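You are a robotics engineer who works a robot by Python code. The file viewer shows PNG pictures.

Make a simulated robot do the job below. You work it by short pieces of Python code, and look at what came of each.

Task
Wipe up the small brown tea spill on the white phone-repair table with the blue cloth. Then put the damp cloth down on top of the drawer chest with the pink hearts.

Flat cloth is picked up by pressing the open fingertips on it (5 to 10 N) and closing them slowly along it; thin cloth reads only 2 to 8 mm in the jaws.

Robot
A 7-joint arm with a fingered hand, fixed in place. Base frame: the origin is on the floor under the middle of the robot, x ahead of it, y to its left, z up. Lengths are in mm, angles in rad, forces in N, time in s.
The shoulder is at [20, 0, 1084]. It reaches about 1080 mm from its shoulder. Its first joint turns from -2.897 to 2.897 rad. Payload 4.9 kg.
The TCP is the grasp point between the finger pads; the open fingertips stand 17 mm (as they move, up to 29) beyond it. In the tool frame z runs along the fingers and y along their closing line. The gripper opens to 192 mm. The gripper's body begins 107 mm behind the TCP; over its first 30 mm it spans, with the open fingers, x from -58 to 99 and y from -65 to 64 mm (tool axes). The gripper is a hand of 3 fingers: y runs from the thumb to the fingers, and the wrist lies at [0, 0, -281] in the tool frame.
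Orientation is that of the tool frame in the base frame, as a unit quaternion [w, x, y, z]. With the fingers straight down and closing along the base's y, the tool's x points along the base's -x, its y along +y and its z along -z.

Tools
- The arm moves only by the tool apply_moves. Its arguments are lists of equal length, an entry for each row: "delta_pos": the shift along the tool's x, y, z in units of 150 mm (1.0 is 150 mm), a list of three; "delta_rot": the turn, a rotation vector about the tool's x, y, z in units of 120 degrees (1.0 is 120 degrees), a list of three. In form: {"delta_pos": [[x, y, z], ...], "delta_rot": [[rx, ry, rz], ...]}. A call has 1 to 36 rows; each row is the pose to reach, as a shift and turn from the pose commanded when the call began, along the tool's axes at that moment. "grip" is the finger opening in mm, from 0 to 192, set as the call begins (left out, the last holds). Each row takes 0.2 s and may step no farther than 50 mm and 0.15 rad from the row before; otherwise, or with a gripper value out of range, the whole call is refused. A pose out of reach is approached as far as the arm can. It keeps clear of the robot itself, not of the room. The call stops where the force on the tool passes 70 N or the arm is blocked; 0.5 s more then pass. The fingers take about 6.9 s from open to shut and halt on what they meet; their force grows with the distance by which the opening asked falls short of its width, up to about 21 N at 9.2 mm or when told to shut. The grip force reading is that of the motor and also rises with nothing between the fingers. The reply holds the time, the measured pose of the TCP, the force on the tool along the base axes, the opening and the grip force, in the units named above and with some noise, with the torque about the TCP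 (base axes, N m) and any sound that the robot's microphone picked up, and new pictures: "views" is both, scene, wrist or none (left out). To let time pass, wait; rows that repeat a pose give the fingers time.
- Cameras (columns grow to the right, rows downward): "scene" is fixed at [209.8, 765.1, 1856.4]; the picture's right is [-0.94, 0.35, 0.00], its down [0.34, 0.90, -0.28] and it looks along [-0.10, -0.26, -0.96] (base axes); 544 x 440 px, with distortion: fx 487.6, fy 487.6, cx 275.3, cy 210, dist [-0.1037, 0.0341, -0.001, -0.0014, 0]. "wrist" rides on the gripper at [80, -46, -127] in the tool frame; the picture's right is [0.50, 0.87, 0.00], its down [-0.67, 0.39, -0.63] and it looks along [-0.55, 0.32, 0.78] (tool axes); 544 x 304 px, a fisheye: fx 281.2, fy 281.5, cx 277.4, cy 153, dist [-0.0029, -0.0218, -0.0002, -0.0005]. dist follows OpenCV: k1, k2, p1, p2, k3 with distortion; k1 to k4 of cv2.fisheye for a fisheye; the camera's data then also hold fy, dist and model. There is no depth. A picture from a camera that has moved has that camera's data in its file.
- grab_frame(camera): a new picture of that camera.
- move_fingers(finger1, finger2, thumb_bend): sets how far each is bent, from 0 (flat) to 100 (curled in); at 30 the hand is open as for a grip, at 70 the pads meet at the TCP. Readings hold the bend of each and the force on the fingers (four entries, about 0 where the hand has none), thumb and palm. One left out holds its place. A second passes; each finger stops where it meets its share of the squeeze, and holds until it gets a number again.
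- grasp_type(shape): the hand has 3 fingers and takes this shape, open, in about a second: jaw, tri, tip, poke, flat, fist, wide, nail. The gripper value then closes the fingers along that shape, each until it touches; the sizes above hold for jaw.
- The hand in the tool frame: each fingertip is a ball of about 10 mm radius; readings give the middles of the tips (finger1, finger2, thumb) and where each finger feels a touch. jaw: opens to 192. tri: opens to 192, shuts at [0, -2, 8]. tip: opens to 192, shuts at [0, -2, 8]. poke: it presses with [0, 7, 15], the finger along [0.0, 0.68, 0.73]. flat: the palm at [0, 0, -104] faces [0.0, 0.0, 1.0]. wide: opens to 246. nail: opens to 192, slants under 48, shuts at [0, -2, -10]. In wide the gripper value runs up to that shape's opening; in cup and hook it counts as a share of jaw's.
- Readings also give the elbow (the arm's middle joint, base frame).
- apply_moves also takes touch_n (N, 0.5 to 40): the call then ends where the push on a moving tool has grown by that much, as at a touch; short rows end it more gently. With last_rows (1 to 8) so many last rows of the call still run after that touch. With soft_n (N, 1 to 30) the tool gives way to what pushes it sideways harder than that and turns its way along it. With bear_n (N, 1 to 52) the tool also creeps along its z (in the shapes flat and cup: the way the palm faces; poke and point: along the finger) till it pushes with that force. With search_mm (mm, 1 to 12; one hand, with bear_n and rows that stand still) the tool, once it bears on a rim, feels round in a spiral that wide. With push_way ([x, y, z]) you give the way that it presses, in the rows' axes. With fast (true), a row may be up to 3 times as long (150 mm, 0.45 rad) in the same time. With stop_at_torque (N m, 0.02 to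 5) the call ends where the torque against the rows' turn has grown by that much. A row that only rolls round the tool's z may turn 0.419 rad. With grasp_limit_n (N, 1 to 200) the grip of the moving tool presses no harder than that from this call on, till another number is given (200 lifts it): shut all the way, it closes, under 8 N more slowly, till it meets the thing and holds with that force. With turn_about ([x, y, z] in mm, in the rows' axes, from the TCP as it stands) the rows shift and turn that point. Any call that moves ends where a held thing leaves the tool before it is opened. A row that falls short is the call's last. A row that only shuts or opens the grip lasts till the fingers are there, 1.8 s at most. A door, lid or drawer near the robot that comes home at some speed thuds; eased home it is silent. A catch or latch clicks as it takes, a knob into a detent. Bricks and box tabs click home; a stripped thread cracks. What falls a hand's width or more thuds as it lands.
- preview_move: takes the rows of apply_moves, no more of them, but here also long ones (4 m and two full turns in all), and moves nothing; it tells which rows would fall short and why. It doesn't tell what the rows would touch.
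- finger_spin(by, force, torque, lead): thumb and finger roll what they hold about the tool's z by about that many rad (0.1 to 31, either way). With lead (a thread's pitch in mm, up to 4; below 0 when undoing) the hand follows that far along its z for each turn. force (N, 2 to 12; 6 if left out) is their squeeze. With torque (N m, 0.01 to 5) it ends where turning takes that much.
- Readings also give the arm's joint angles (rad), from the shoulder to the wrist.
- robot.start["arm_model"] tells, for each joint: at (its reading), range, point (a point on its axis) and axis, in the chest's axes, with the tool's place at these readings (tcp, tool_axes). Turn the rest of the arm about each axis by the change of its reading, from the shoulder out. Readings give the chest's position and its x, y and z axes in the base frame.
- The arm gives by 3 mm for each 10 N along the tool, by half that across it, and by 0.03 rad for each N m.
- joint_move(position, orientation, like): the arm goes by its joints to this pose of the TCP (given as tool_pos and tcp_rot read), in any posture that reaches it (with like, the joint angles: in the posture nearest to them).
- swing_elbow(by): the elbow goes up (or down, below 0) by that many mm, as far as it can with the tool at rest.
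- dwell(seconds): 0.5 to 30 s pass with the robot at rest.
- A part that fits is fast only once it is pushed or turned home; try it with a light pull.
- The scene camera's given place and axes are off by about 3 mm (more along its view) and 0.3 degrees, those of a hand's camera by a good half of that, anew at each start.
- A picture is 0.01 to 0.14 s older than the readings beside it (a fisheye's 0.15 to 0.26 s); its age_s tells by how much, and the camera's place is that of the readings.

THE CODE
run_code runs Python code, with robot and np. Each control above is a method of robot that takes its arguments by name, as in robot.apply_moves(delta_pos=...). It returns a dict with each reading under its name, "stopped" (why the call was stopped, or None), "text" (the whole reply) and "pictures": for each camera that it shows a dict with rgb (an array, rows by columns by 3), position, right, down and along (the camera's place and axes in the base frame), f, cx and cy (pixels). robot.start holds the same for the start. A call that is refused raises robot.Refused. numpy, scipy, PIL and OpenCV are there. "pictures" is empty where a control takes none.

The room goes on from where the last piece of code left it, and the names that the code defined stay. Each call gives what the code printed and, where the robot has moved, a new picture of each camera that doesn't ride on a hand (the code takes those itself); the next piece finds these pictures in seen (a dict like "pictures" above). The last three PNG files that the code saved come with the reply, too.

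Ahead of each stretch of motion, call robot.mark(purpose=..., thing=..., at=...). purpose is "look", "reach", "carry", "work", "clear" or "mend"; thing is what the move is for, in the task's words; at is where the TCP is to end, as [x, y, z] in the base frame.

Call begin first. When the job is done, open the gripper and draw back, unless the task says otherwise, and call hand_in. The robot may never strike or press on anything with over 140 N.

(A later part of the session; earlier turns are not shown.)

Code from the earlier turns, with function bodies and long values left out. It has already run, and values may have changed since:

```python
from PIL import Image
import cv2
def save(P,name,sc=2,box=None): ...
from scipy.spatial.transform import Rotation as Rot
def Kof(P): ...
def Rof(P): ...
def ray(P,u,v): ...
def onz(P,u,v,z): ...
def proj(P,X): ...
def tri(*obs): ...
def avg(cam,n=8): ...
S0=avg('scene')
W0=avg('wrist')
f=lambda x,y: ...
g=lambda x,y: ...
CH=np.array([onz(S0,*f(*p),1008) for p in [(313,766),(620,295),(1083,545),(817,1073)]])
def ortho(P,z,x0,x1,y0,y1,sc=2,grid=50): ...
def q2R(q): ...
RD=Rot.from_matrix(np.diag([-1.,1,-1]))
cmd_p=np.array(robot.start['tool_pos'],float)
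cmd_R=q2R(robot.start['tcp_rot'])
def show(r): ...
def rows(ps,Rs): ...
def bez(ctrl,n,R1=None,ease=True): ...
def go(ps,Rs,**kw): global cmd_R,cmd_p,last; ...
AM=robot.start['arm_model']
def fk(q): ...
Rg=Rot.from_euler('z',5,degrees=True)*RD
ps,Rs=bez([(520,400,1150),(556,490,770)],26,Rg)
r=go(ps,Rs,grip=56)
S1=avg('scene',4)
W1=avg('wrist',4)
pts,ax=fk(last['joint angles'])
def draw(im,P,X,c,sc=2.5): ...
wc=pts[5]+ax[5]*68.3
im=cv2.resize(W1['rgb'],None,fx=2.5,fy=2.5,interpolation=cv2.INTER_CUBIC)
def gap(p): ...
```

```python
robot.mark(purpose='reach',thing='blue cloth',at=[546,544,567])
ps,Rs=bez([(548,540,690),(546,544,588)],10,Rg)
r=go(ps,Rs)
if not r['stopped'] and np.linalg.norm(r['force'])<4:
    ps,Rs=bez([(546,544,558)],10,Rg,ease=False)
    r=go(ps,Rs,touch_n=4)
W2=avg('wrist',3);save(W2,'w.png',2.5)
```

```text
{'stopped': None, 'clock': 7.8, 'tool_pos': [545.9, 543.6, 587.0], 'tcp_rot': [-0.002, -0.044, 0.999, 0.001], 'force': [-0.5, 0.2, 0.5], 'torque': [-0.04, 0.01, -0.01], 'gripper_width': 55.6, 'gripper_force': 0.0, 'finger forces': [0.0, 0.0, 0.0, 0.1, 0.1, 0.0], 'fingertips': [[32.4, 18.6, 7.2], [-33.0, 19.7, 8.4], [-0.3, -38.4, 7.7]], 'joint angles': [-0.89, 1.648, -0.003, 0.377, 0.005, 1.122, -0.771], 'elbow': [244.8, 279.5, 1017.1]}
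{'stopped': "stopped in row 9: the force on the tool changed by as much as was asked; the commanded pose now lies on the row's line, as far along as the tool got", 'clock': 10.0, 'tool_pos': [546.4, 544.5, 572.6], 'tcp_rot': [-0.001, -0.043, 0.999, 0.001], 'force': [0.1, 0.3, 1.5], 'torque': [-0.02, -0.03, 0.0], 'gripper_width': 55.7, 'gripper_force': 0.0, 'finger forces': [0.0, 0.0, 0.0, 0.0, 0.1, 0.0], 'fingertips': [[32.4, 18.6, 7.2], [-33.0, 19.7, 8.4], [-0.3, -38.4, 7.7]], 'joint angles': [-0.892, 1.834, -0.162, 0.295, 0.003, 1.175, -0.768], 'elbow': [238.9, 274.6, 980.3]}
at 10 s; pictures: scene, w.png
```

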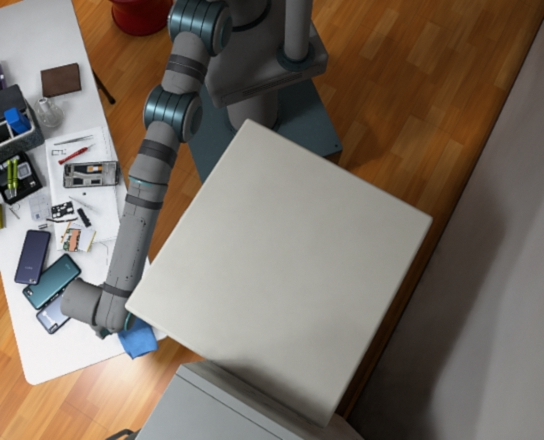

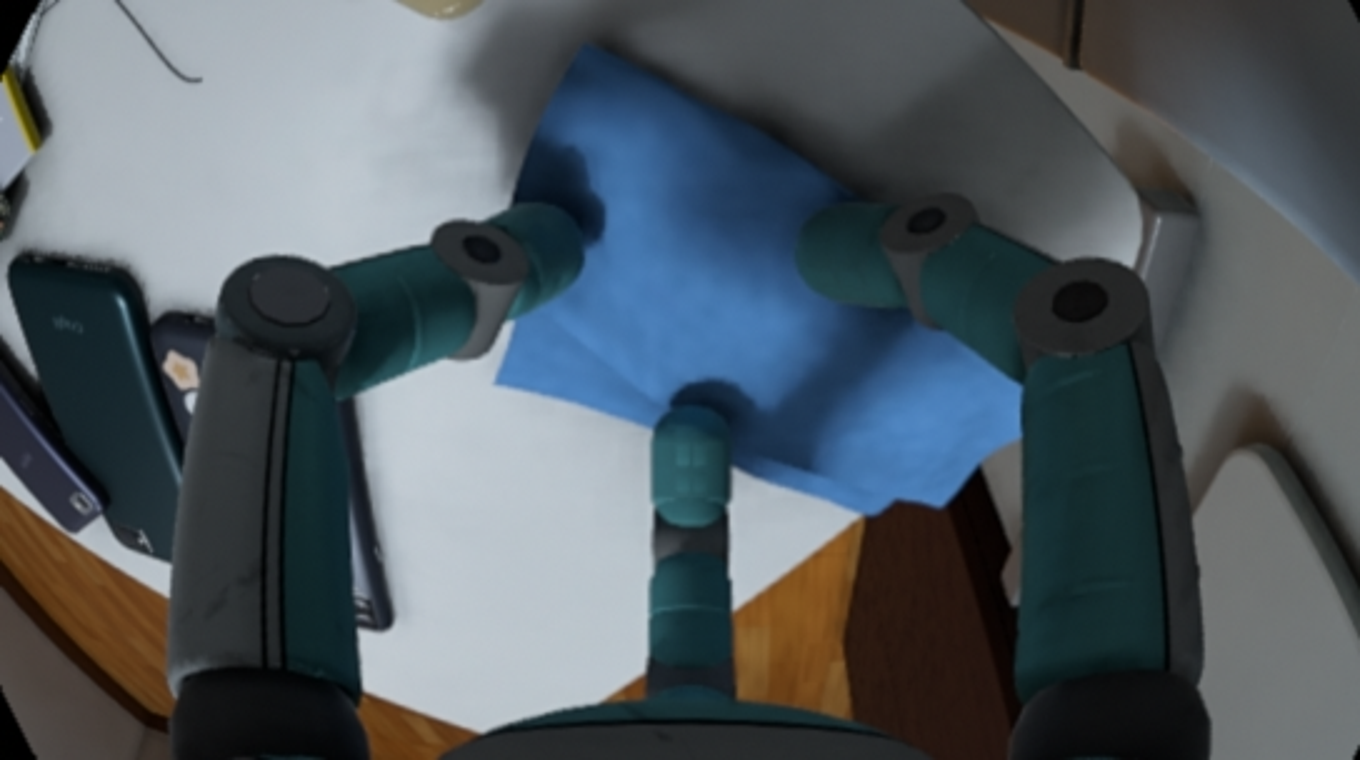

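```python
robot.mark(purpose='reach',thing='blue cloth',at=[546,544,566])
r=go([cmd_p]*6,[cmd_R]*6,bear_n=8)
W2=avg('wrist',3);save(W2,'w.png',2.5)
print(r['text'])
```

```text
{'stopped': None, 'clock': 11.3, 'tool_pos': [546.3, 544.8, 568.1], 'tcp_rot': [0.001, -0.043, 0.999, 0.002], 'force': [0.1, -0.8, 3.5], 'torque': [-0.09, -0.01, -0.02], 'gripper_width': 55.0, 'gripper_force': 3.4, 'finger forces': [0.0, 0.0, 0.0, 0.0, 0.0, 0.1], 'fingertips': [[27.1, 16.2, 5.6], [-28.2, 16.0, 6.3], [0.0, -34.8, 6.2]], 'joint angles': [-0.892, 1.852, -0.18, 0.295, 0.003, 1.173, -0.768], 'elbow': [242.2, 272.0, 977.5]}
clock: 11.3
tool_pos: [546.3, 544.8, 568.1]
tcp_rot: [0.001, -0.043, 0.999, 0.002]
force: [0.1, -0.8, 3.5]
mean force: [-0.05, -0.52, 3.23]
torque: [-0.09, -0.01, -0.02]
gripper_width: 55.0
gripper_force: 3.4
shape: jaw
bend: [61.0, 61.0, 58.0]
finger forces: [0.0, 0.0, 0.0, 0.0, 0.0, 0.1]
fingertips: [[27.1, 16.2, 5.6], [-28.2, 16.0, 6.3], [0.0, -34.8, 6.2]]
joint angles: [-0.892, 1.852, -0.18, 0.295, 0.003, 1.173, -0.768]
elbow: [242.2, 272.0, 977.5]
out of reach, approached as far as the arm can: row 2 (row 2: the arm is stretched; short by 0.0 mm and 0.0 rad)
joints allow a turn about the tool's z of: [0.0, -1.396]
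chest position: [-0.6, -0.1, 1084.6]
chest axes: [[1.0, -0.0002, 0.0], [0.0002, 1.0, -0.0001], [0.0, 0.0001, 1.0]]
at 12 s; pictures: scene, w.png
```

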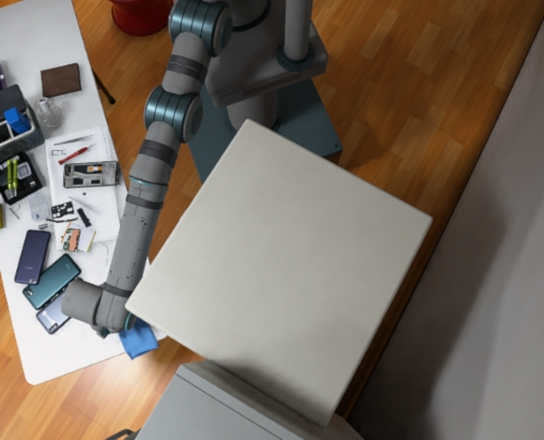

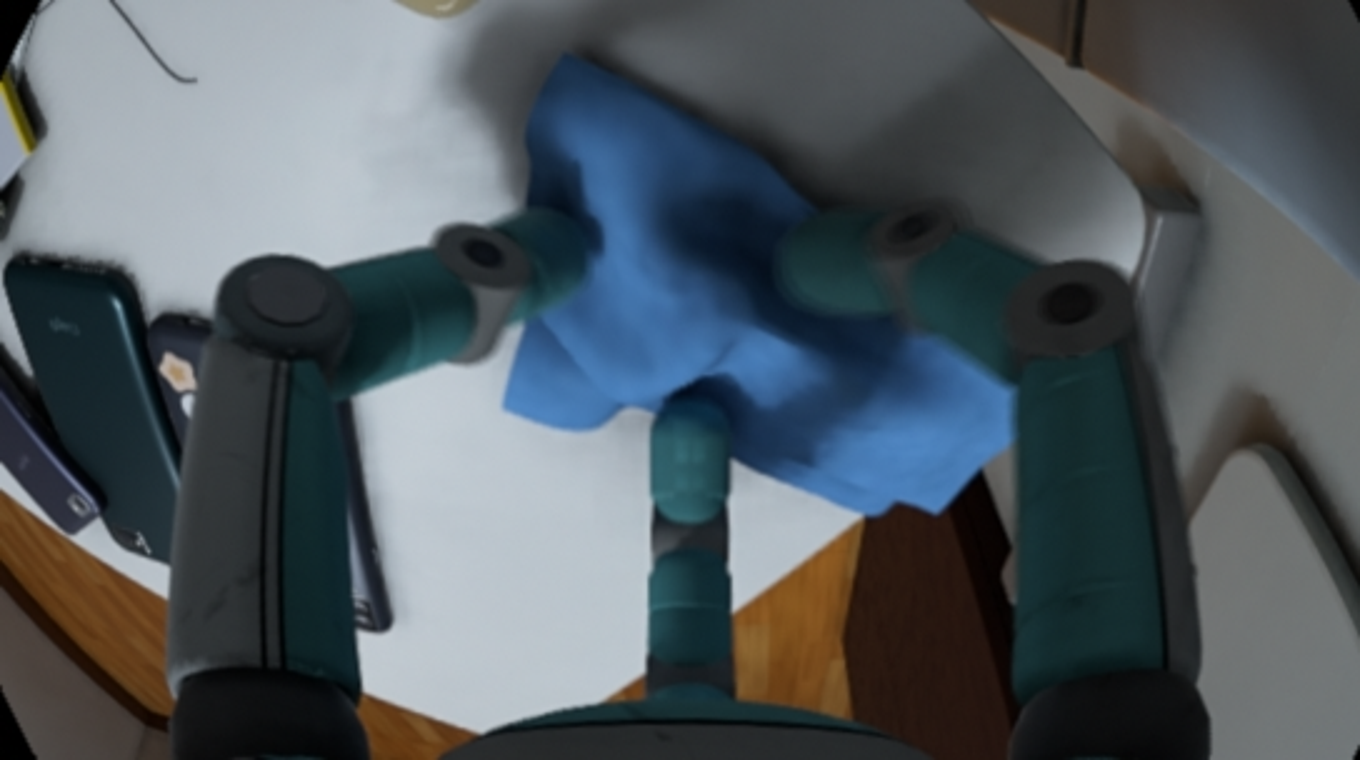

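```python
robot.mark(purpose='reach',thing='blue cloth',at=[543,541,566])
ps,Rs=bez([(543,541,566)],3,ease=False)
ps=list(ps)+[ps[-1]]*11;Rs=Rs+[Rs[-1]]*11
r=go(ps,Rs,grip=0,bear_n=7)
print(r['text'])
W2=avg('wrist',3);save(W2,'w.png',2.5)
```

```text
{'stopped': None, 'clock': 14.5, 'tool_pos': [544.1, 542.5, 565.9], 'tcp_rot': [0.001, -0.044, 0.999, 0.0], 'force': [-0.6, 0.3, 7.9], 'torque': [-0.1, 0.0, 0.04], 'gripper_width': 26.2, 'gripper_force': 21.0, 'finger forces': [0.0, 0.1, 0.0, 0.1, 0.1, 0.0], 'fingertips': [[11.0, 3.8, 2.8], [-9.9, 3.0, 1.9], [0.0, -14.2, 3.4]], 'joint angles': [-0.894, 1.724, -0.059, 0.368, -0.002, 1.107, -0.764], 'elbow': [241.3, 277.6, 998.2]}
clock: 14.5
tool_pos: [544.1, 542.5, 565.9]
tcp_rot: [0.001, -0.044, 0.999, 0.0]
force: [-0.6, 0.3, 7.9]
mean force: [-0.29, -1.09, 7.07]
torque: [-0.1, 0.0, 0.04]
gripper_width: 26.2
gripper_force: 21.0
shape: jaw
bend: [71.0, 71.0, 65.0]
finger forces: [0.0, 0.1, 0.0, 0.1, 0.1, 0.0]
fingertips: [[11.0, 3.8, 2.8], [-9.9, 3.0, 1.9], [0.0, -14.2, 3.4]]
joint angles: [-0.894, 1.724, -0.059, 0.368, -0.002, 1.107, -0.764]
elbow: [241.3, 277.6, 998.2]
joints allow a turn about the tool's z of: [3.665, -2.094]
chest position: [-0.6, -0.2, 1084.6]
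chest axes: [[1.0, -0.0002, 0.0], [0.0002, 1.0, 0.0], [0.0, 0.0, 1.0]]
at 15 s; pictures: scene, w.png
```

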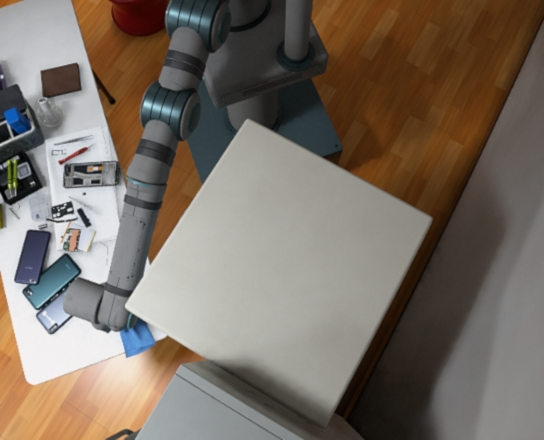

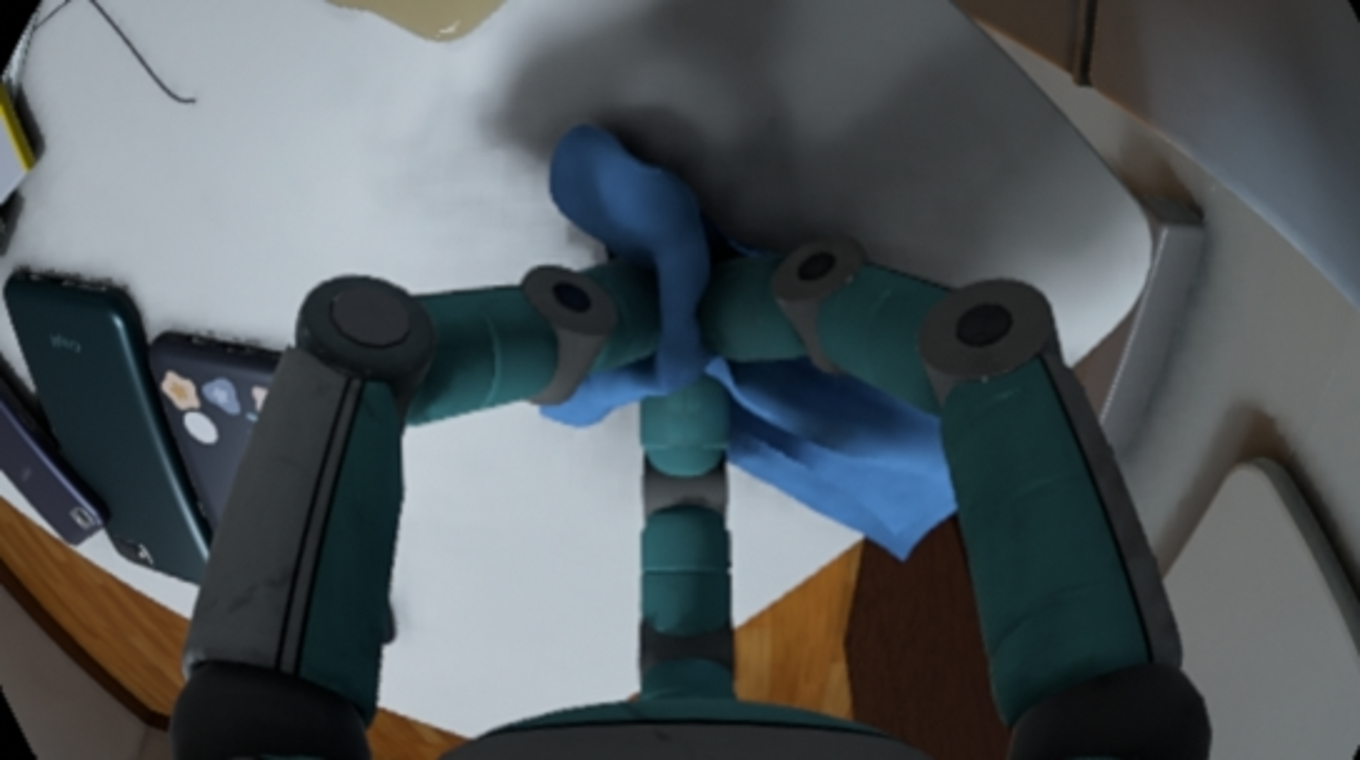

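```python
print('wire tip',tri((S0,*g(283,272)),(W2,*f(196,100)),(W1,*f(545,3))))
print('flap',onz(W2,*f(545,412),552),onz(W2,*f(580,425),552))
robot.mark(purpose='carry',thing='blue cloth',at=[508,480,578])
ps,Rs=bez([(544,540,605),(520,490,605),(508,480,580)],9)
r=go(ps,Rs)
W3=avg('wrist',3);save(W3,'w.png',2.5)
Image.fromarray(np.hstack([ortho(S0,547,400,700,300,650,2),ortho(W3,547,400,700,300,650,2)])).save('o.png')
```

```text
wire tip (array([560.6, 403.3, 550.8]), [5.4, 2.0, 3.6])
flap [592.64351919 525.76203642 552.        ] [591.18979639 535.91672394 552.        ]
{'stopped': None, 'clock': 16.8, 'tool_pos': [506.2, 478.4, 574.8], 'tcp_rot': [0.0, -0.043, 0.999, -0.001], 'force': [0.6, 0.8, 1.4], 'torque': [0.01, 0.03, 0.01], 'gripper_width': 23.4, 'gripper_force': 21.6, 'finger forces': [0.0, 0.0, 0.0, 0.0, 0.0, 0.0], 'fingertips': [[11.0, 3.8, 2.8], [-10.6, 4.4, 2.5], [-0.8, -13.2, 4.1]], 'joint angles': [-0.878, 1.21, 0.264, 0.881, -0.002, 0.789, -0.78], 'elbow': [246.7, 273.8, 1124.6]}
at 17 s; pictures: scene, w.png, o.png
```

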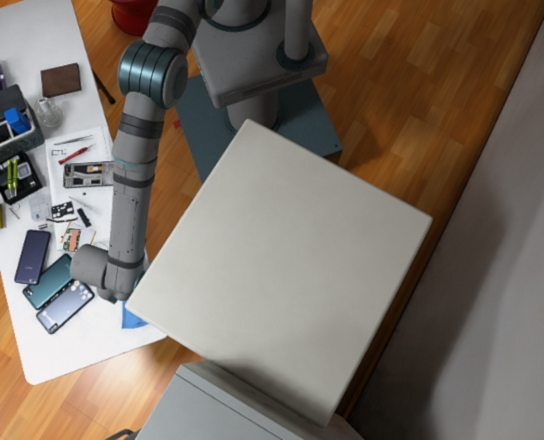

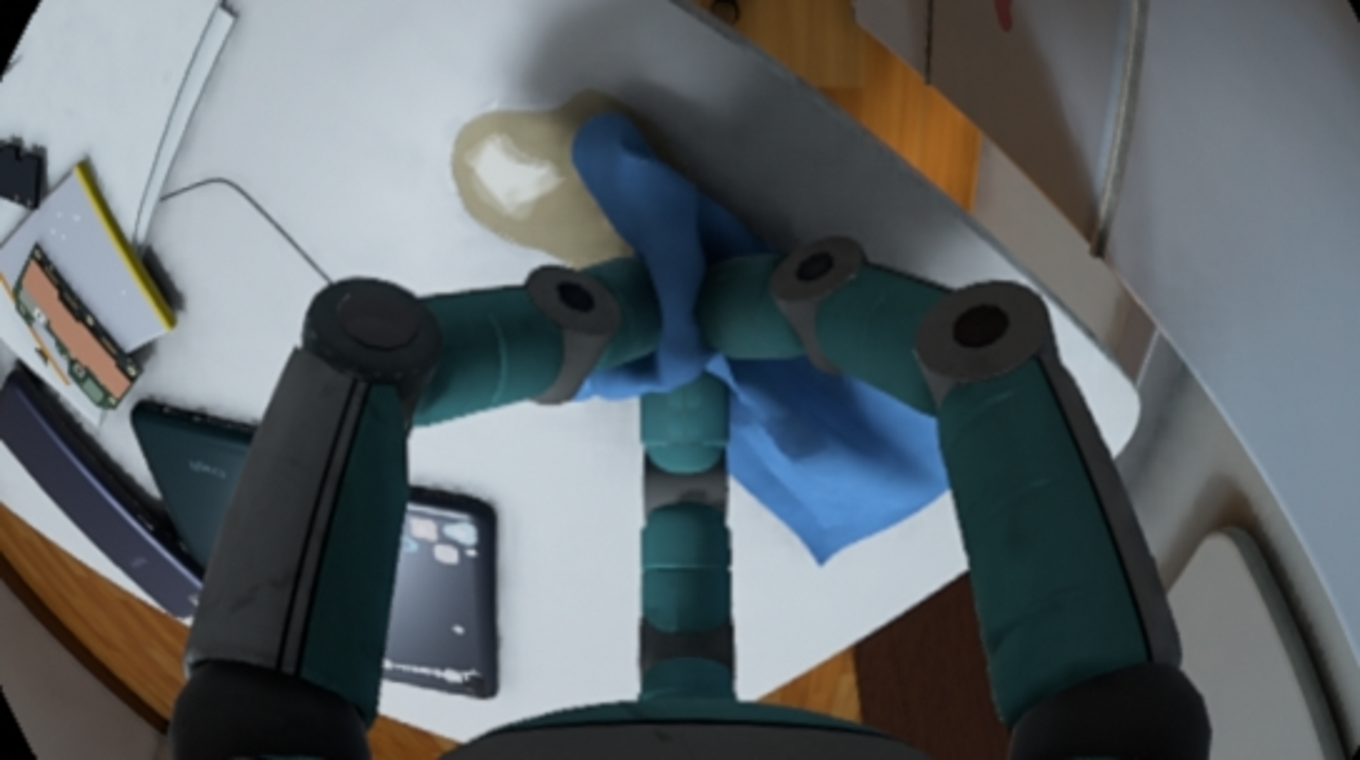

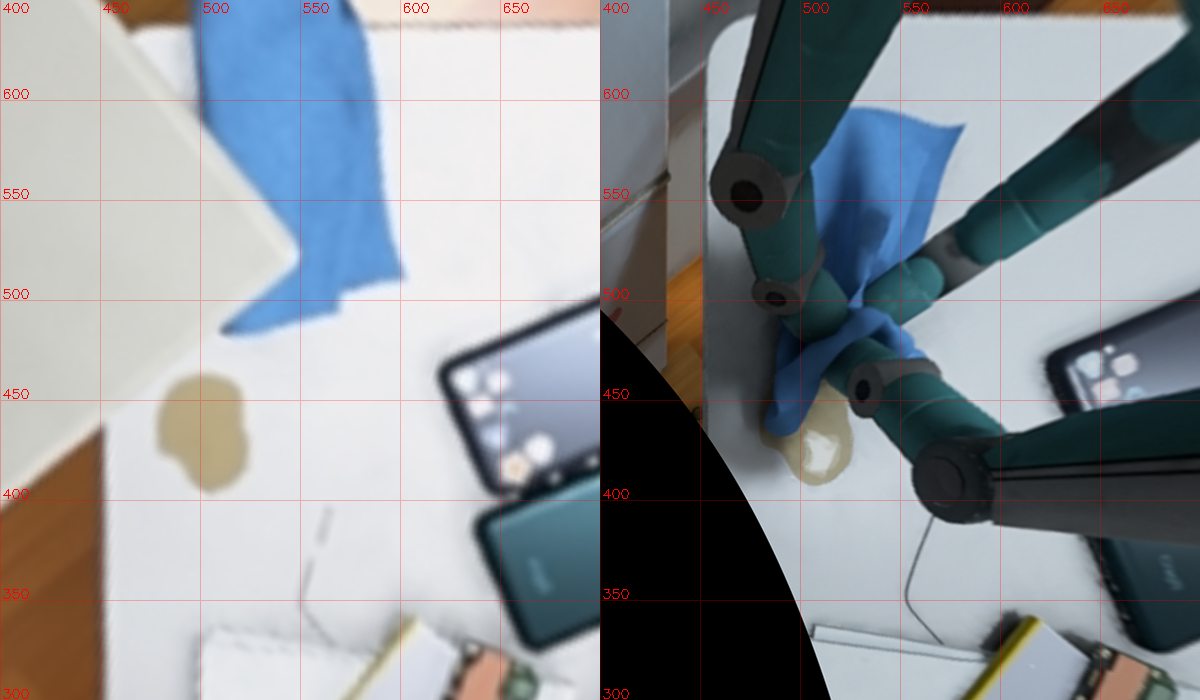

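```python
from scipy.interpolate import CubicSpline
def spl(pts,n):
    P=np.array(pts,float);s=np.r_[0,np.cumsum(np.linalg.norm(np.diff(P,axis=0),axis=1))]
    return list(CubicSpline(s,P,bc_type='natural')(np.arange(1,n+1)/n*s[-1]))
cmd_p=np.array(last['tool_pos'],float)
z=566
robot.mark(purpose='work',thing='tea spill',at=[508,480,z])
ps=[np.array(p,float) for p in[(506.5,478,571),(507,477,567.5),(508,475,z)]]+spl([(508,475,z),(511,455,z),(513,430,z),(512,408,z),(502,398,z),(491,408,z),(488,432,z),(490,457,z),(498,473,z),(508,480,z)],33)
r=go(ps,[cmd_R]*36,bear_n=5)
print(r['text'])
W3=avg('wrist',3);save(W3,'w.png',2.5)
Image.fromarray(np.hstack([ortho(S0,549,400,700,300,650,2),ortho(W3,549,400,700,300,650,2)])).save('o.png')
```

```text
{'stopped': None, 'clock': 24.7, 'tool_pos': [507.5, 480.0, 566.4], 'tcp_rot': [0.0, -0.043, 0.999, -0.002], 'force': [-1.9, -1.3, 3.4], 'torque': [-0.06, 0.03, 0.01], 'gripper_width': 23.5, 'gripper_force': 20.8, 'finger forces': [0.0, 0.0, 0.0, 0.1, 0.0, 0.0], 'fingertips': [[11.0, 3.8, 2.8], [-10.6, 4.4, 2.5], [-0.2, -14.1, 3.3]], 'joint angles': [-0.878, 1.243, 0.258, 0.846, -0.003, 0.799, -0.778], 'elbow': [245.9, 270.7, 1118.2]}
clock: 24.7
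tool_pos: [507.5, 480.0, 566.4]
tcp_rot: [0.0, -0.043, 0.999, -0.002]
force: [-1.9, -1.3, 3.4]
torque: [-0.06, 0.03, 0.01]
gripper_width: 23.5
gripper_force: 20.8
shape: jaw
bend: [71.0, 71.0, 66.0]
finger forces: [0.0, 0.0, 0.0, 0.1, 0.0, 0.0]
fingertips: [[11.0, 3.8, 2.8], [-10.6, 4.4, 2.5], [-0.2, -14.1, 3.3]]
joint angles: [-0.878, 1.243, 0.258, 0.846, -0.003, 0.799, -0.778]
elbow: [245.9, 270.7, 1118.2]
joints allow a turn about the tool's z of: [3.665, -2.094]
chest position: [-0.6, -0.1, 1084.6]
chest axes: [[1.0, -0.0002, 0.0], [0.0002, 1.0, -0.0001], [0.0, 0.0001, 1.0]]
at 25 s; pictures: scene, w.png, o.png
```

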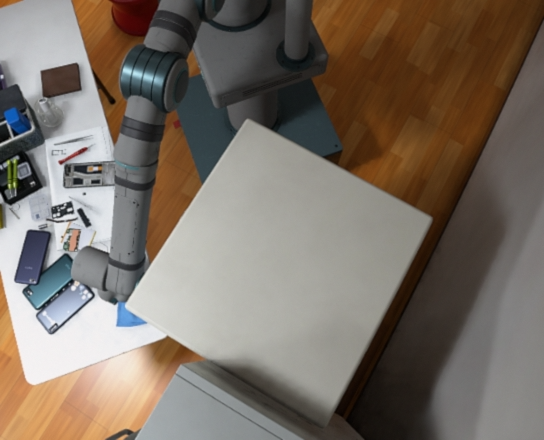

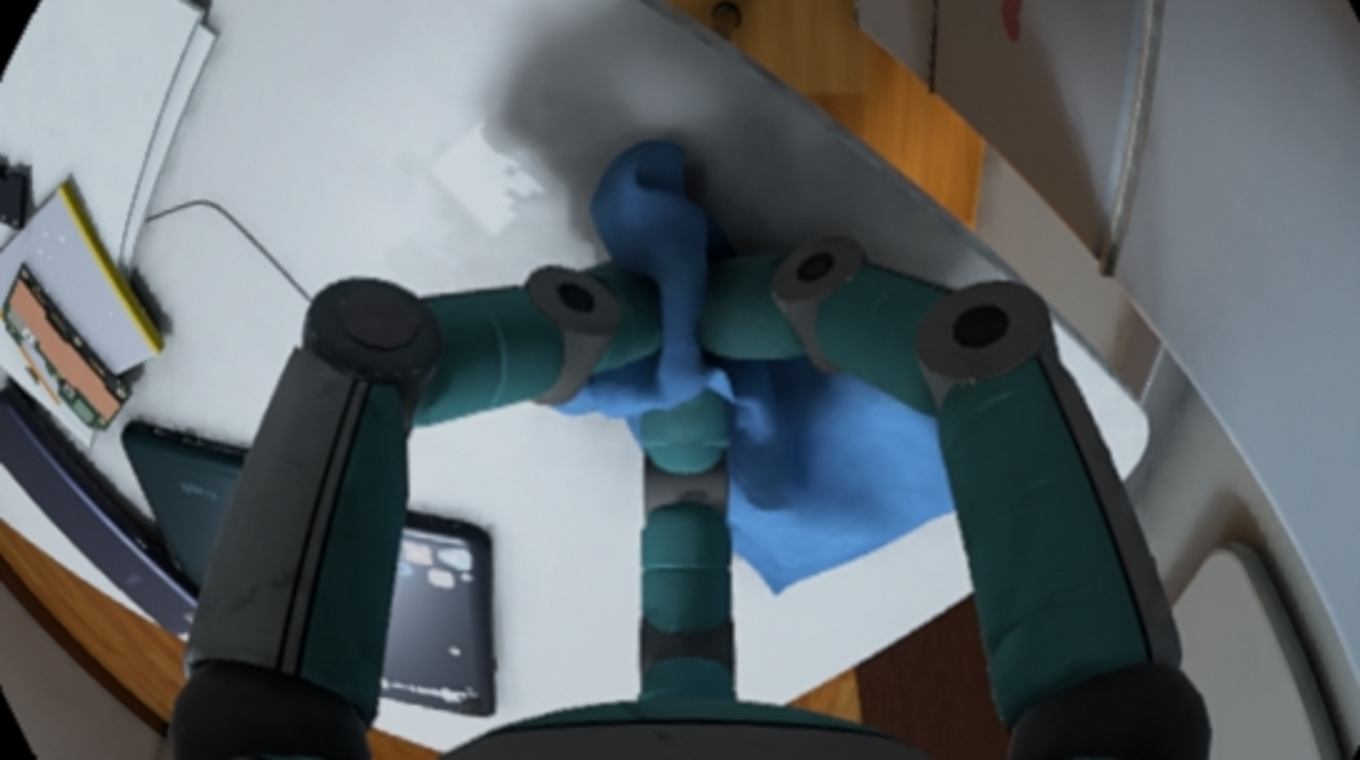

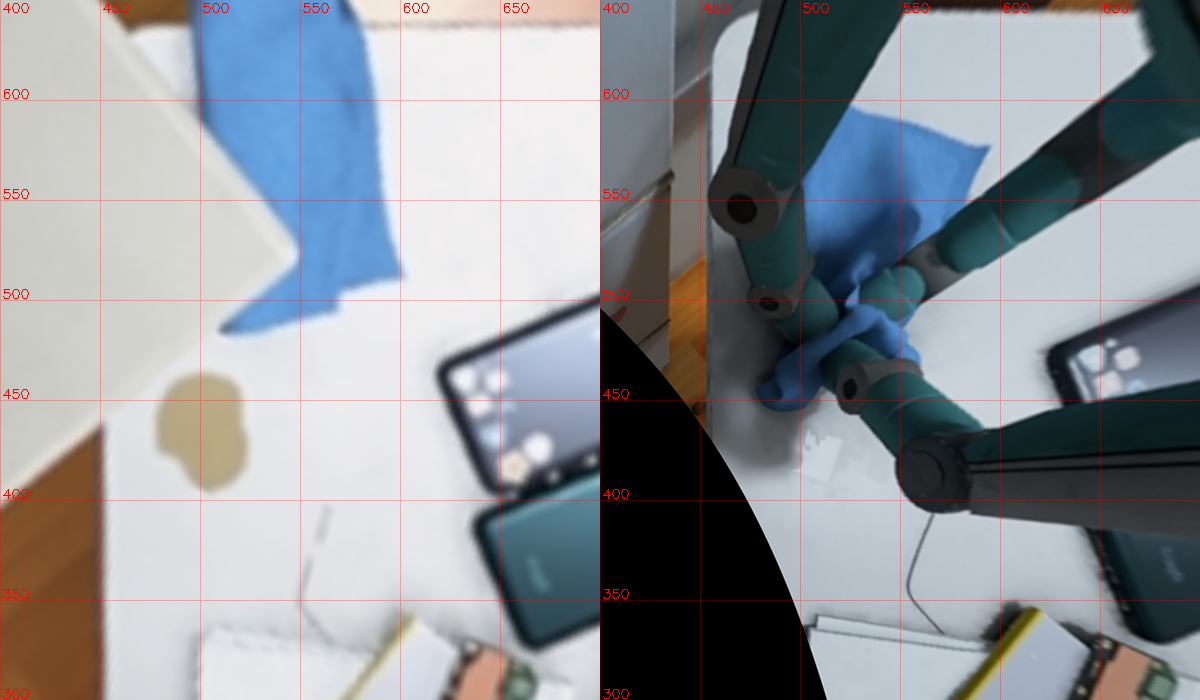

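```python
W3=avg('wrist',10)
a=W3['rgb'][0:150,120:340].astype(float)
e=np.clip((a-90)*2.2,0,255).astype(np.uint8)
ch=cv2.GaussianBlur((a[...,0]-a[...,2])/(a.sum(2)/3+1),(0,0),.8)
c=np.clip(128+(ch+.06)*1200,0,255).astype(np.uint8)
save(np.vstack([e,np.dstack([c]*3)]),'e.png',4)
```

```text
at 25 s; pictures: e.png
```

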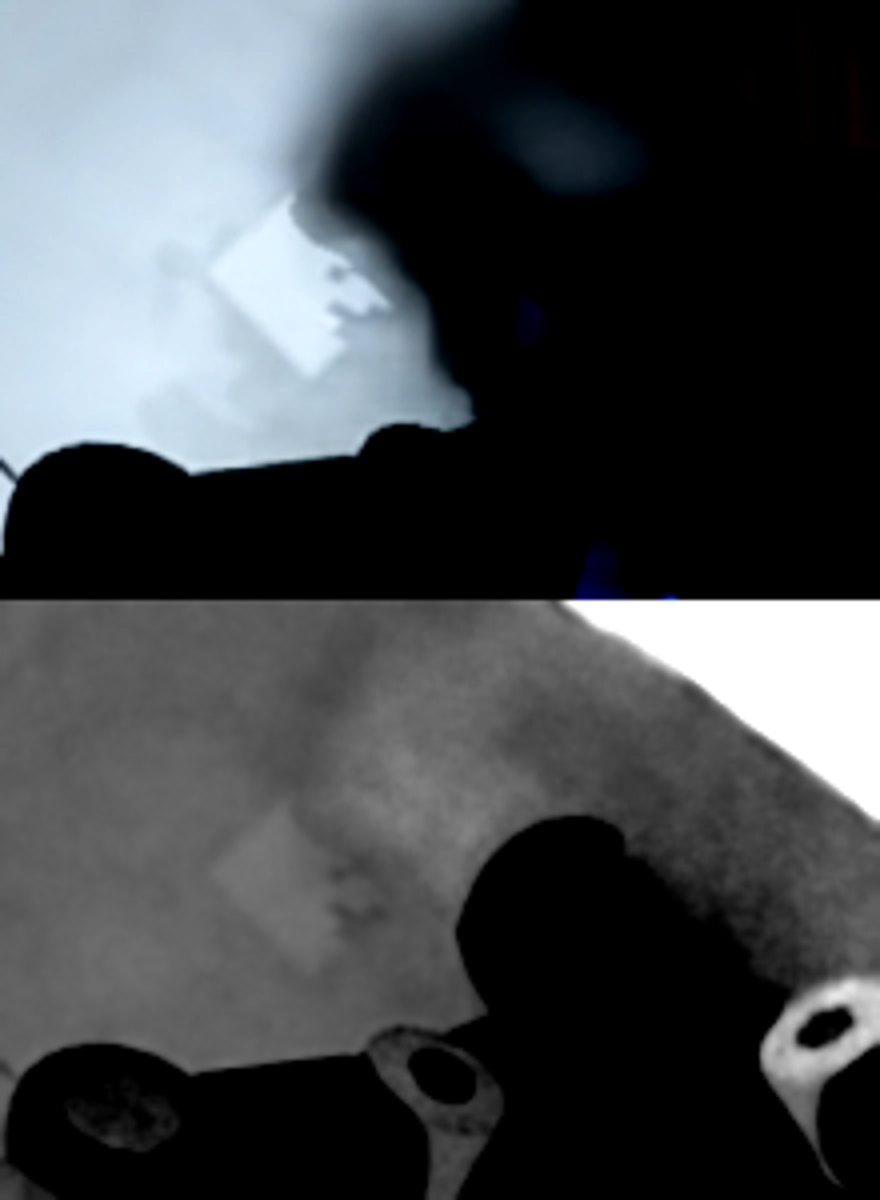

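```python
z=cmd_p[2]
robot.mark(purpose='work',thing='tea spill',at=[501,396,566])
ps=spl([cmd_p,(501,463,z),(499,435,z),(501,396,z)],16)
r=go(ps,[cmd_R]*16,bear_n=6)
W4=avg('wrist',2);save(W4,'w4.png',2)
if not r['stopped']:
    robot.mark(purpose='carry',thing='damp blue cloth',at=[165,570,1040])
    ps,Rs=bez([(501,394,680),(470,385,860)],12)
    r=go(ps,Rs)
S5=avg('scene',8);W5=avg('wrist',3);save(W5,'w.png',2)
Image.fromarray(np.hstack([ortho(S0,549,400,750,280,680,2,0),ortho(S5,549,400,750,280,680,2,0)])).save('o.png')
```

```text
{'stopped': None, 'clock': 28.4, 'tool_pos': [503.7, 398.1, 565.6], 'tcp_rot': [0.001, -0.045, 0.999, -0.001], 'force': [-0.1, 2.7, 6.8], 'torque': [-0.04, 0.04, 0.02], 'gripper_width': 23.5, 'gripper_force': 20.7, 'finger forces': [0.0, 0.0, 0.0, 0.0, 0.1, 0.0], 'fingertips': [[11.0, 3.8, 2.8], [-10.7, 5.1, 3.4], [0.1, -12.2, 3.0]], 'joint angles': [-0.799, 1.038, 0.384, 1.084, -0.003, 0.634, -0.859], 'elbow': [255.5, 243.3, 1164.0]}
{'stopped': None, 'clock': 31.4, 'tool_pos': [468.1, 384.0, 856.7], 'tcp_rot': [0.0, -0.044, 0.999, -0.001], 'force': [-0.3, -0.8, 0.3], 'torque': [-0.03, 0.05, -0.04], 'gripper_width': 22.9, 'gripper_force': 20.9, 'finger forces': [0.0, 0.1, 0.0, 0.1, 0.0, 0.0], 'fingertips': [[11.0, 3.8, 2.8], [-10.7, 5.1, 3.4], [0.0, -14.6, 4.2]], 'joint angles': [-0.826, 0.41, 0.333, 1.461, -0.002, 0.939, -0.833], 'elbow': [172.9, 165.2, 1360.3]}
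at 32 s; pictures: scene, w4.png, w.png, o.png
```

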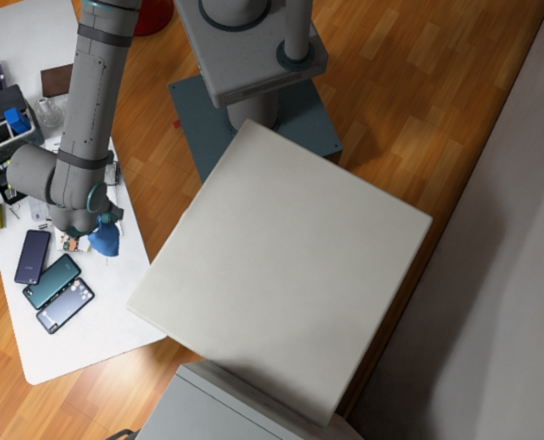

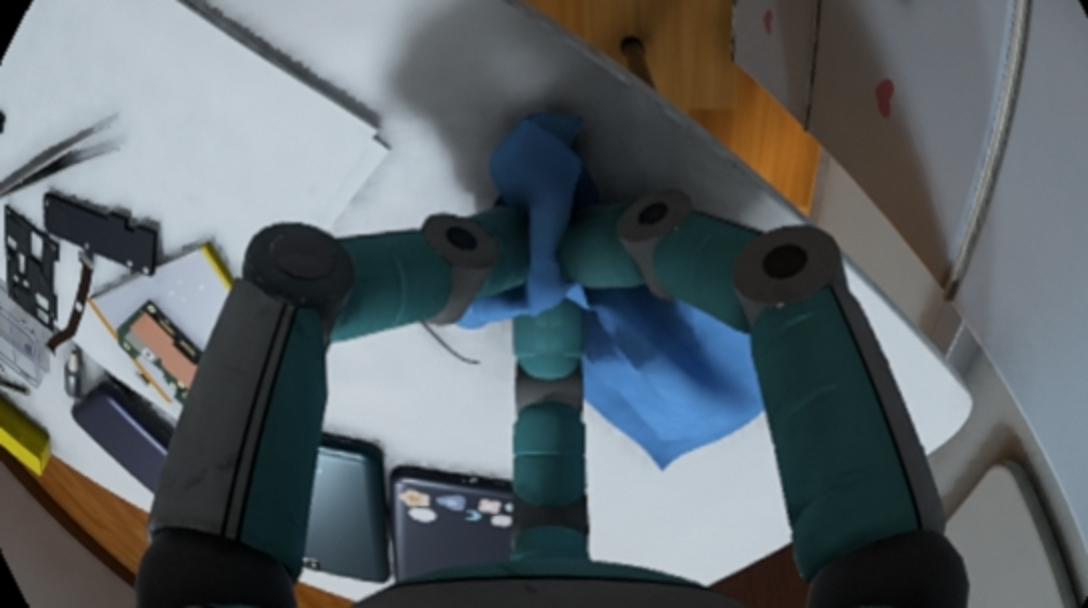

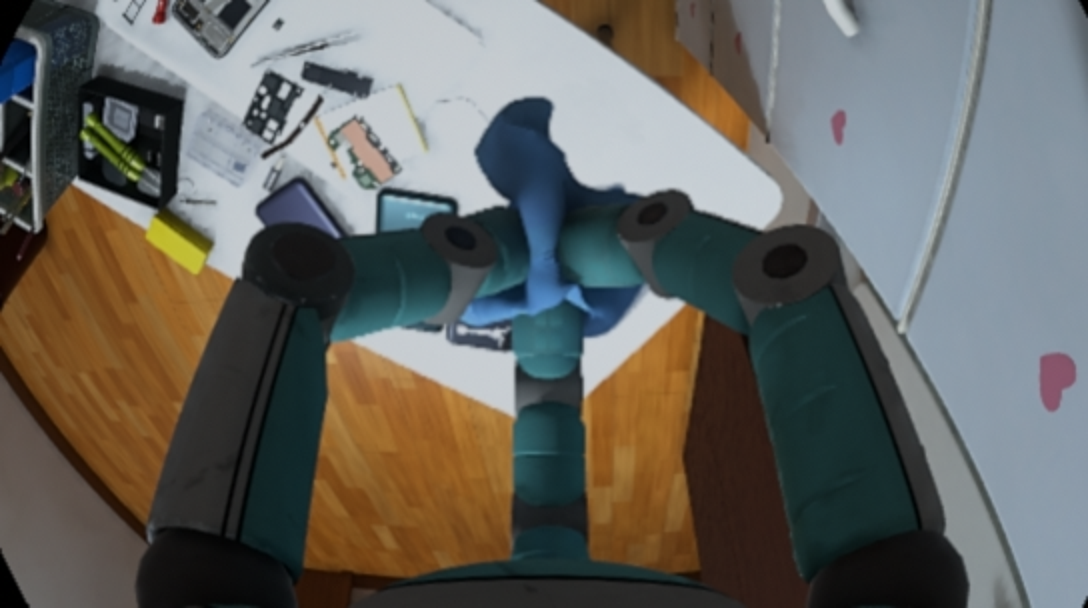

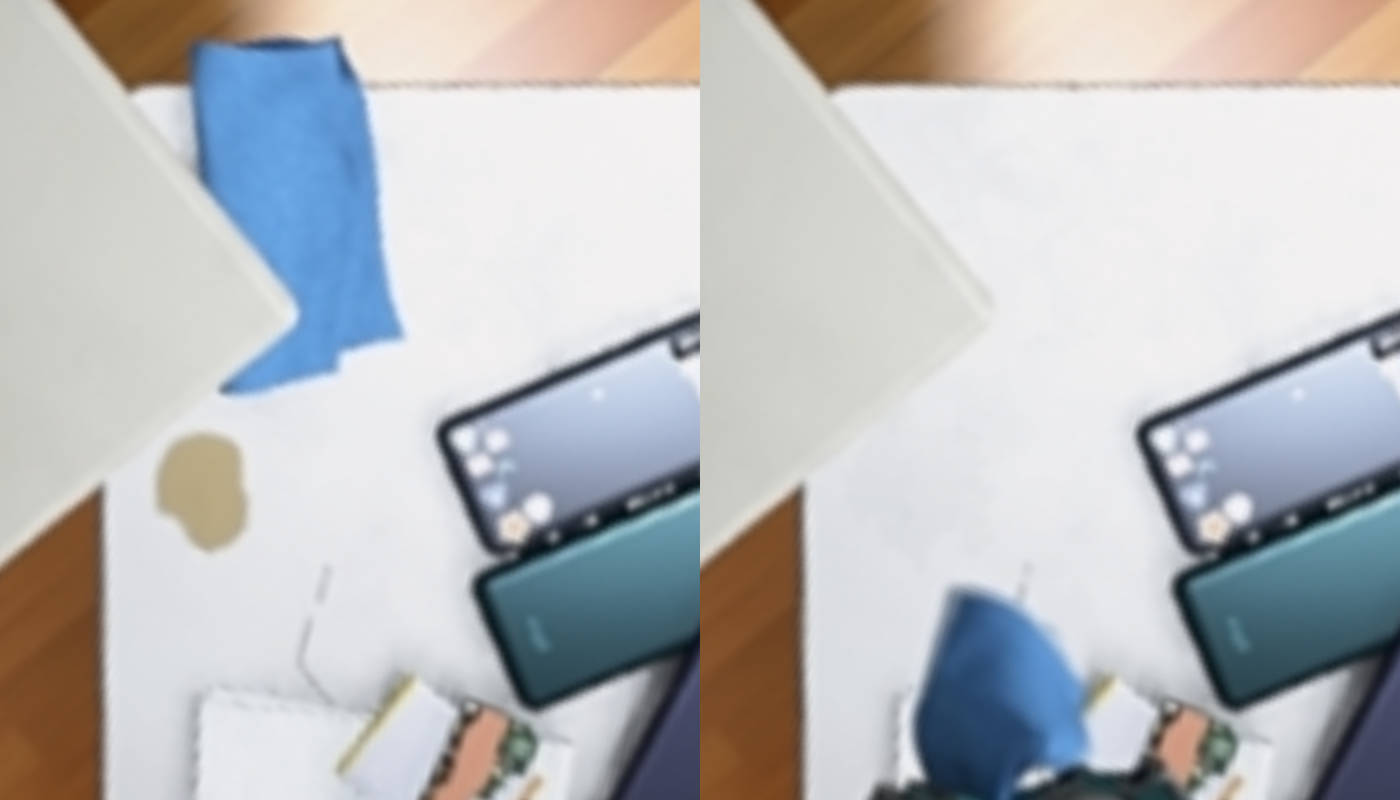

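```python
for z in(700,750,800,850,900):print(z,(proj(S0,[20,0,z])*2.5).round(),onz(S0,*f(740,135),z).round())
o=ortho(S5,549,440,620,360,540,3,0).astype(float)
e=np.clip((o-190)*4,0,255).astype(np.uint8);c=np.clip(128+(o[...,0]-o[...,2])*8,0,255).astype(np.uint8)
Image.fromarray(np.hstack([e,np.dstack([c]*3)])).save('e.png')
save(S5,'s.png',5,(160,0,360,140))
for p in[(150,660),(150,580),(190,640),(185,570),(210,640),(200,570)]:
    d=np.array(p)-[20,0];print(p,np.degrees(np.arctan2(d[1],d[0])+np.arcsin(68.3/np.linalg.norm(d))))
```

```text
700 [[604. 131.]] [-117.   56.  700.]
750 [[601. 103.]] [-103.   87.  750.]
800 [[597.  74.]] [-89. 118. 800.]
850 [[594.  43.]] [-75. 148. 850.]
900 [[590.   9.]] [-61. 179. 900.]
(150, 660) 84.68462087660372
(150, 580) 83.96493565343128
(190, 640) 81.04445263594592
(185, 570) 80.46500752384526
(210, 640) 79.3371145797911
(200, 570) 79.03552783064072
at 32 s; pictures: e.png, s.png
```

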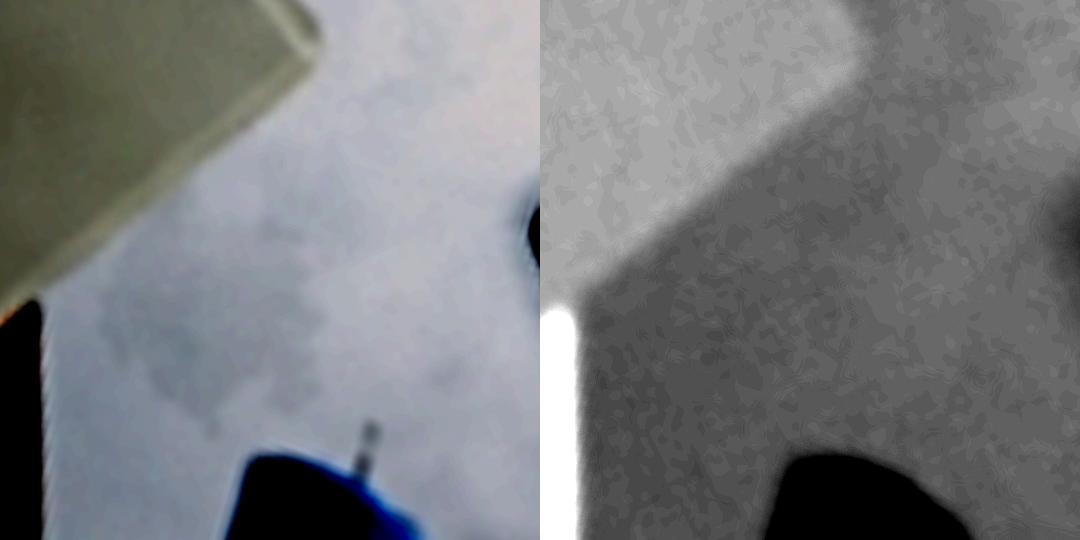

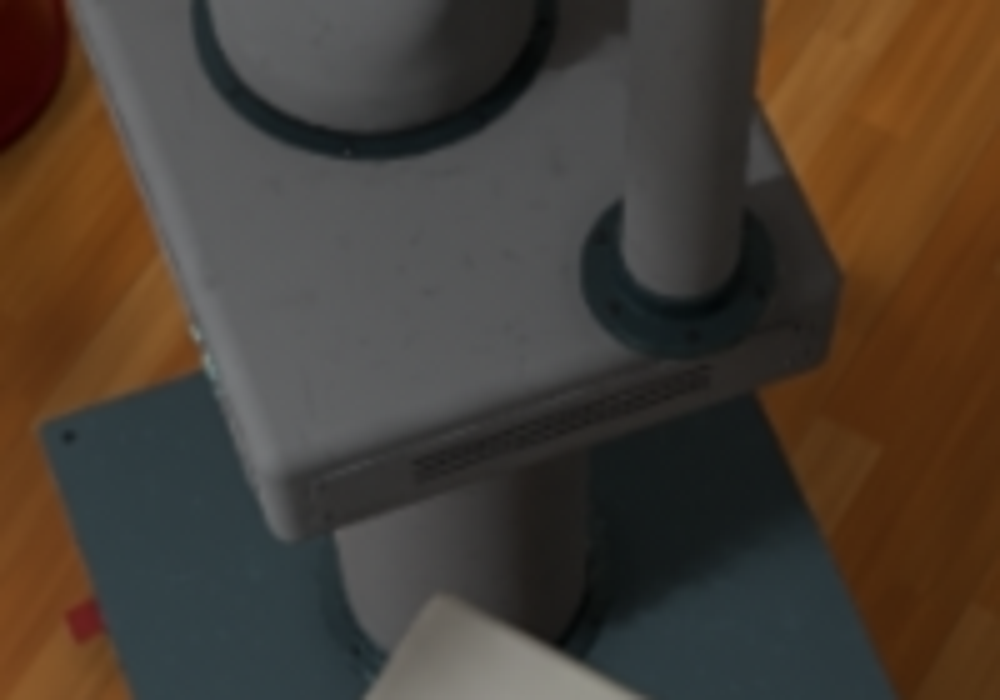

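```python
cmd_p=np.array(last['tool_pos'],float)
ps,Rs=bez([(450,370,1230),(370,450,1330),(205,670,1260),(215,630,1120),(200,582,1042)],28)
n=np.array([.631,-.776])
print([(int((p[:2]-CH[1,:2])@n),int(p[2])) for p in ps], np.linalg.norm(np.diff(ps,axis=0),axis=1).max())
pv=robot.preview_move(**rows(ps,Rs))['text'];print(pv)
ok=all(p[2]>1175 for p in ps if -55<(p[:2]-CH[1,:2])@n<70)
if ok and 'every row' in pv:
    robot.mark(purpose='carry',thing='damp blue cloth',at=[200,580,1027])
    r=go(ps,Rs)
    if not r['stopped'] and r['force'][2]<2.5:
        ps,Rs=bez([(200,579,1016)],9,ease=False)
        r=go(ps,Rs,touch_n=2.5)
    W6=avg('wrist',3);save(W6,'w.png',2)
```

```text
[(197, 859), (197, 866), (197, 878), (196, 894), (195, 915), (194, 939), (192, 968), (188, 999), (182, 1034), (173, 1070), (160, 1107), (143, 1144), (119, 1179), (87, 1208), (50, 1228), (9, 1237), (-31, 1234), (-69, 1221), (-99, 1200), (-121, 1174), (-134, 1145), (-139, 1118), (-138, 1094), (-135, 1075), (-131, 1060), (-128, 1050), (-126, 1044), (-125, 1042)] 42.66870478915647
every row is in reach
fingertips at the last pose, as now bent (base frame): [[188.0, 584.0, 1040.0], [208.0, 587.0, 1039.0], [200.0, 567.0, 1038.0]]
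{'stopped': None, 'clock': 41.3, 'tool_pos': [198.7, 579.9, 1041.8], 'tcp_rot': [0.0, -0.044, 0.999, -0.001], 'force': [-0.7, -0.6, 0.0], 'torque': [-0.02, 0.03, 0.0], 'gripper_width': 22.9, 'gripper_force': 21.0, 'finger forces': [0.0, 0.0, 0.0, 0.0, 0.1, 0.0], 'fingertips': [[11.0, 3.8, 2.8], [-10.7, 5.1, 3.4], [0.0, -14.6, 4.2]], 'joint angles': [-1.386, 0.335, 0.204, 1.281, 0.0, 1.323, -0.274], 'elbow': [53.8, 180.1, 1391.2]}
{'stopped': "stopped in row 7: the force on the tool changed by as much as was asked; the commanded pose now lies on the row's line, as far along as the tool got", 'clock': 43.2, 'tool_pos': [199.5, 579.9, 1027.8], 'tcp_rot': [-0.001, -0.043, 0.999, -0.002], 'force': [-0.1, 0.7, 1.1], 'torque': [-0.04, 0.01, 0.01], 'gripper_width': 23.3, 'gripper_force': 20.8, 'finger forces': [0.0, 0.0, 0.0, 0.0, 0.0, 0.0], 'fingertips': [[11.0, 3.8, 2.8], [-10.7, 5.1, 3.4], [-0.2, -13.7, 2.6]], 'joint angles': [-1.382, 0.333, 0.218, 1.299, 0.0, 1.295, -0.276], 'elbow': [55.3, 185.2, 1388.0]}
at 43 s; pictures: scene, w.png
```

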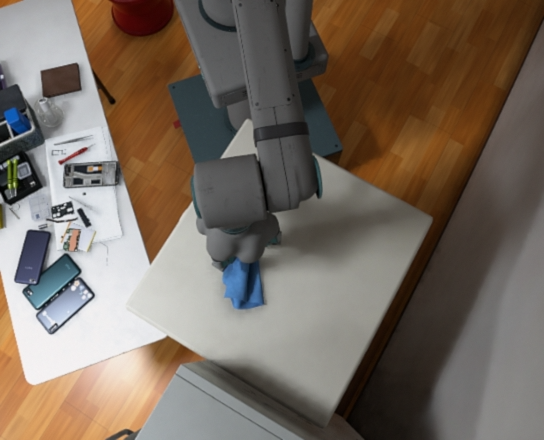

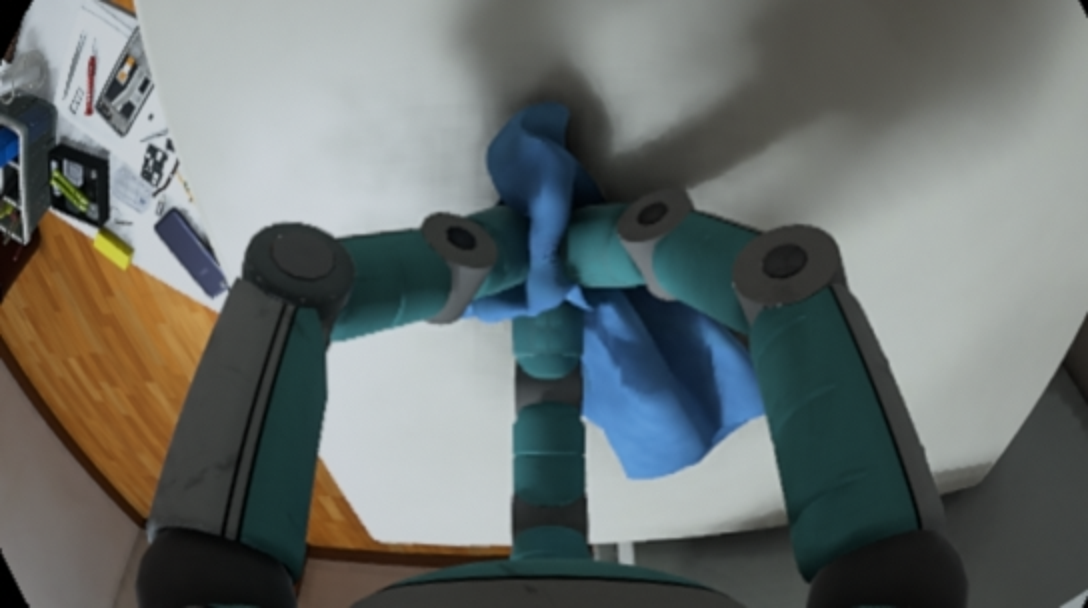

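```python
robot.mark(purpose='clear',thing='damp blue cloth',at=[235,490,1220])
p0=cmd_p.copy()
ps=[p0+[0,0,d] for d in(1.5,3,4.5,6,7.5,9,11,14)]
u=.5-.5*np.cos(np.pi*np.arange(1,12)/11)
a,b,c=ps[-1],ps[-1]+[0,0,130],np.array([235,490,1220.])
ps+=[(1-t)**2*a+2*t*(1-t)*b+t*t*c for t in u]
r=go(ps,[cmd_R]*len(ps),grip=110)
S7=avg('scene',8);W7=avg('wrist',3);save(W7,'w.png',2);save(S7,'s.png',2.5)
Image.fromarray(np.hstack([ortho(S0,549,420,860,100,680,1.5,0),ortho(S7,549,420,860,100,680,1.5,0)])).save('o.png')
```

```text
{'stopped': None, 'clock': 47.4, 'tool_pos': [234.2, 491.0, 1220.8], 'tcp_rot': [0.0, -0.043, 0.999, -0.001], 'force': [-0.1, 0.5, 0.7], 'torque': [0.01, 0.01, -0.01], 'gripper_width': 110.0, 'gripper_force': 0.1, 'finger forces': [0.0, 0.1, 0.0, 0.0, 0.1, 0.1], 'fingertips': [[56.1, 31.8, 7.3], [-56.7, 33.6, 7.2], [-0.1, -64.6, 6.6]], 'joint angles': [-1.286, 0.169, 0.082, 1.236, 0.0, 1.655, -0.372], 'elbow': [56.0, 111.6, 1426.8]}
at 47 s; pictures: scene, w.png, s.png, o.png
```

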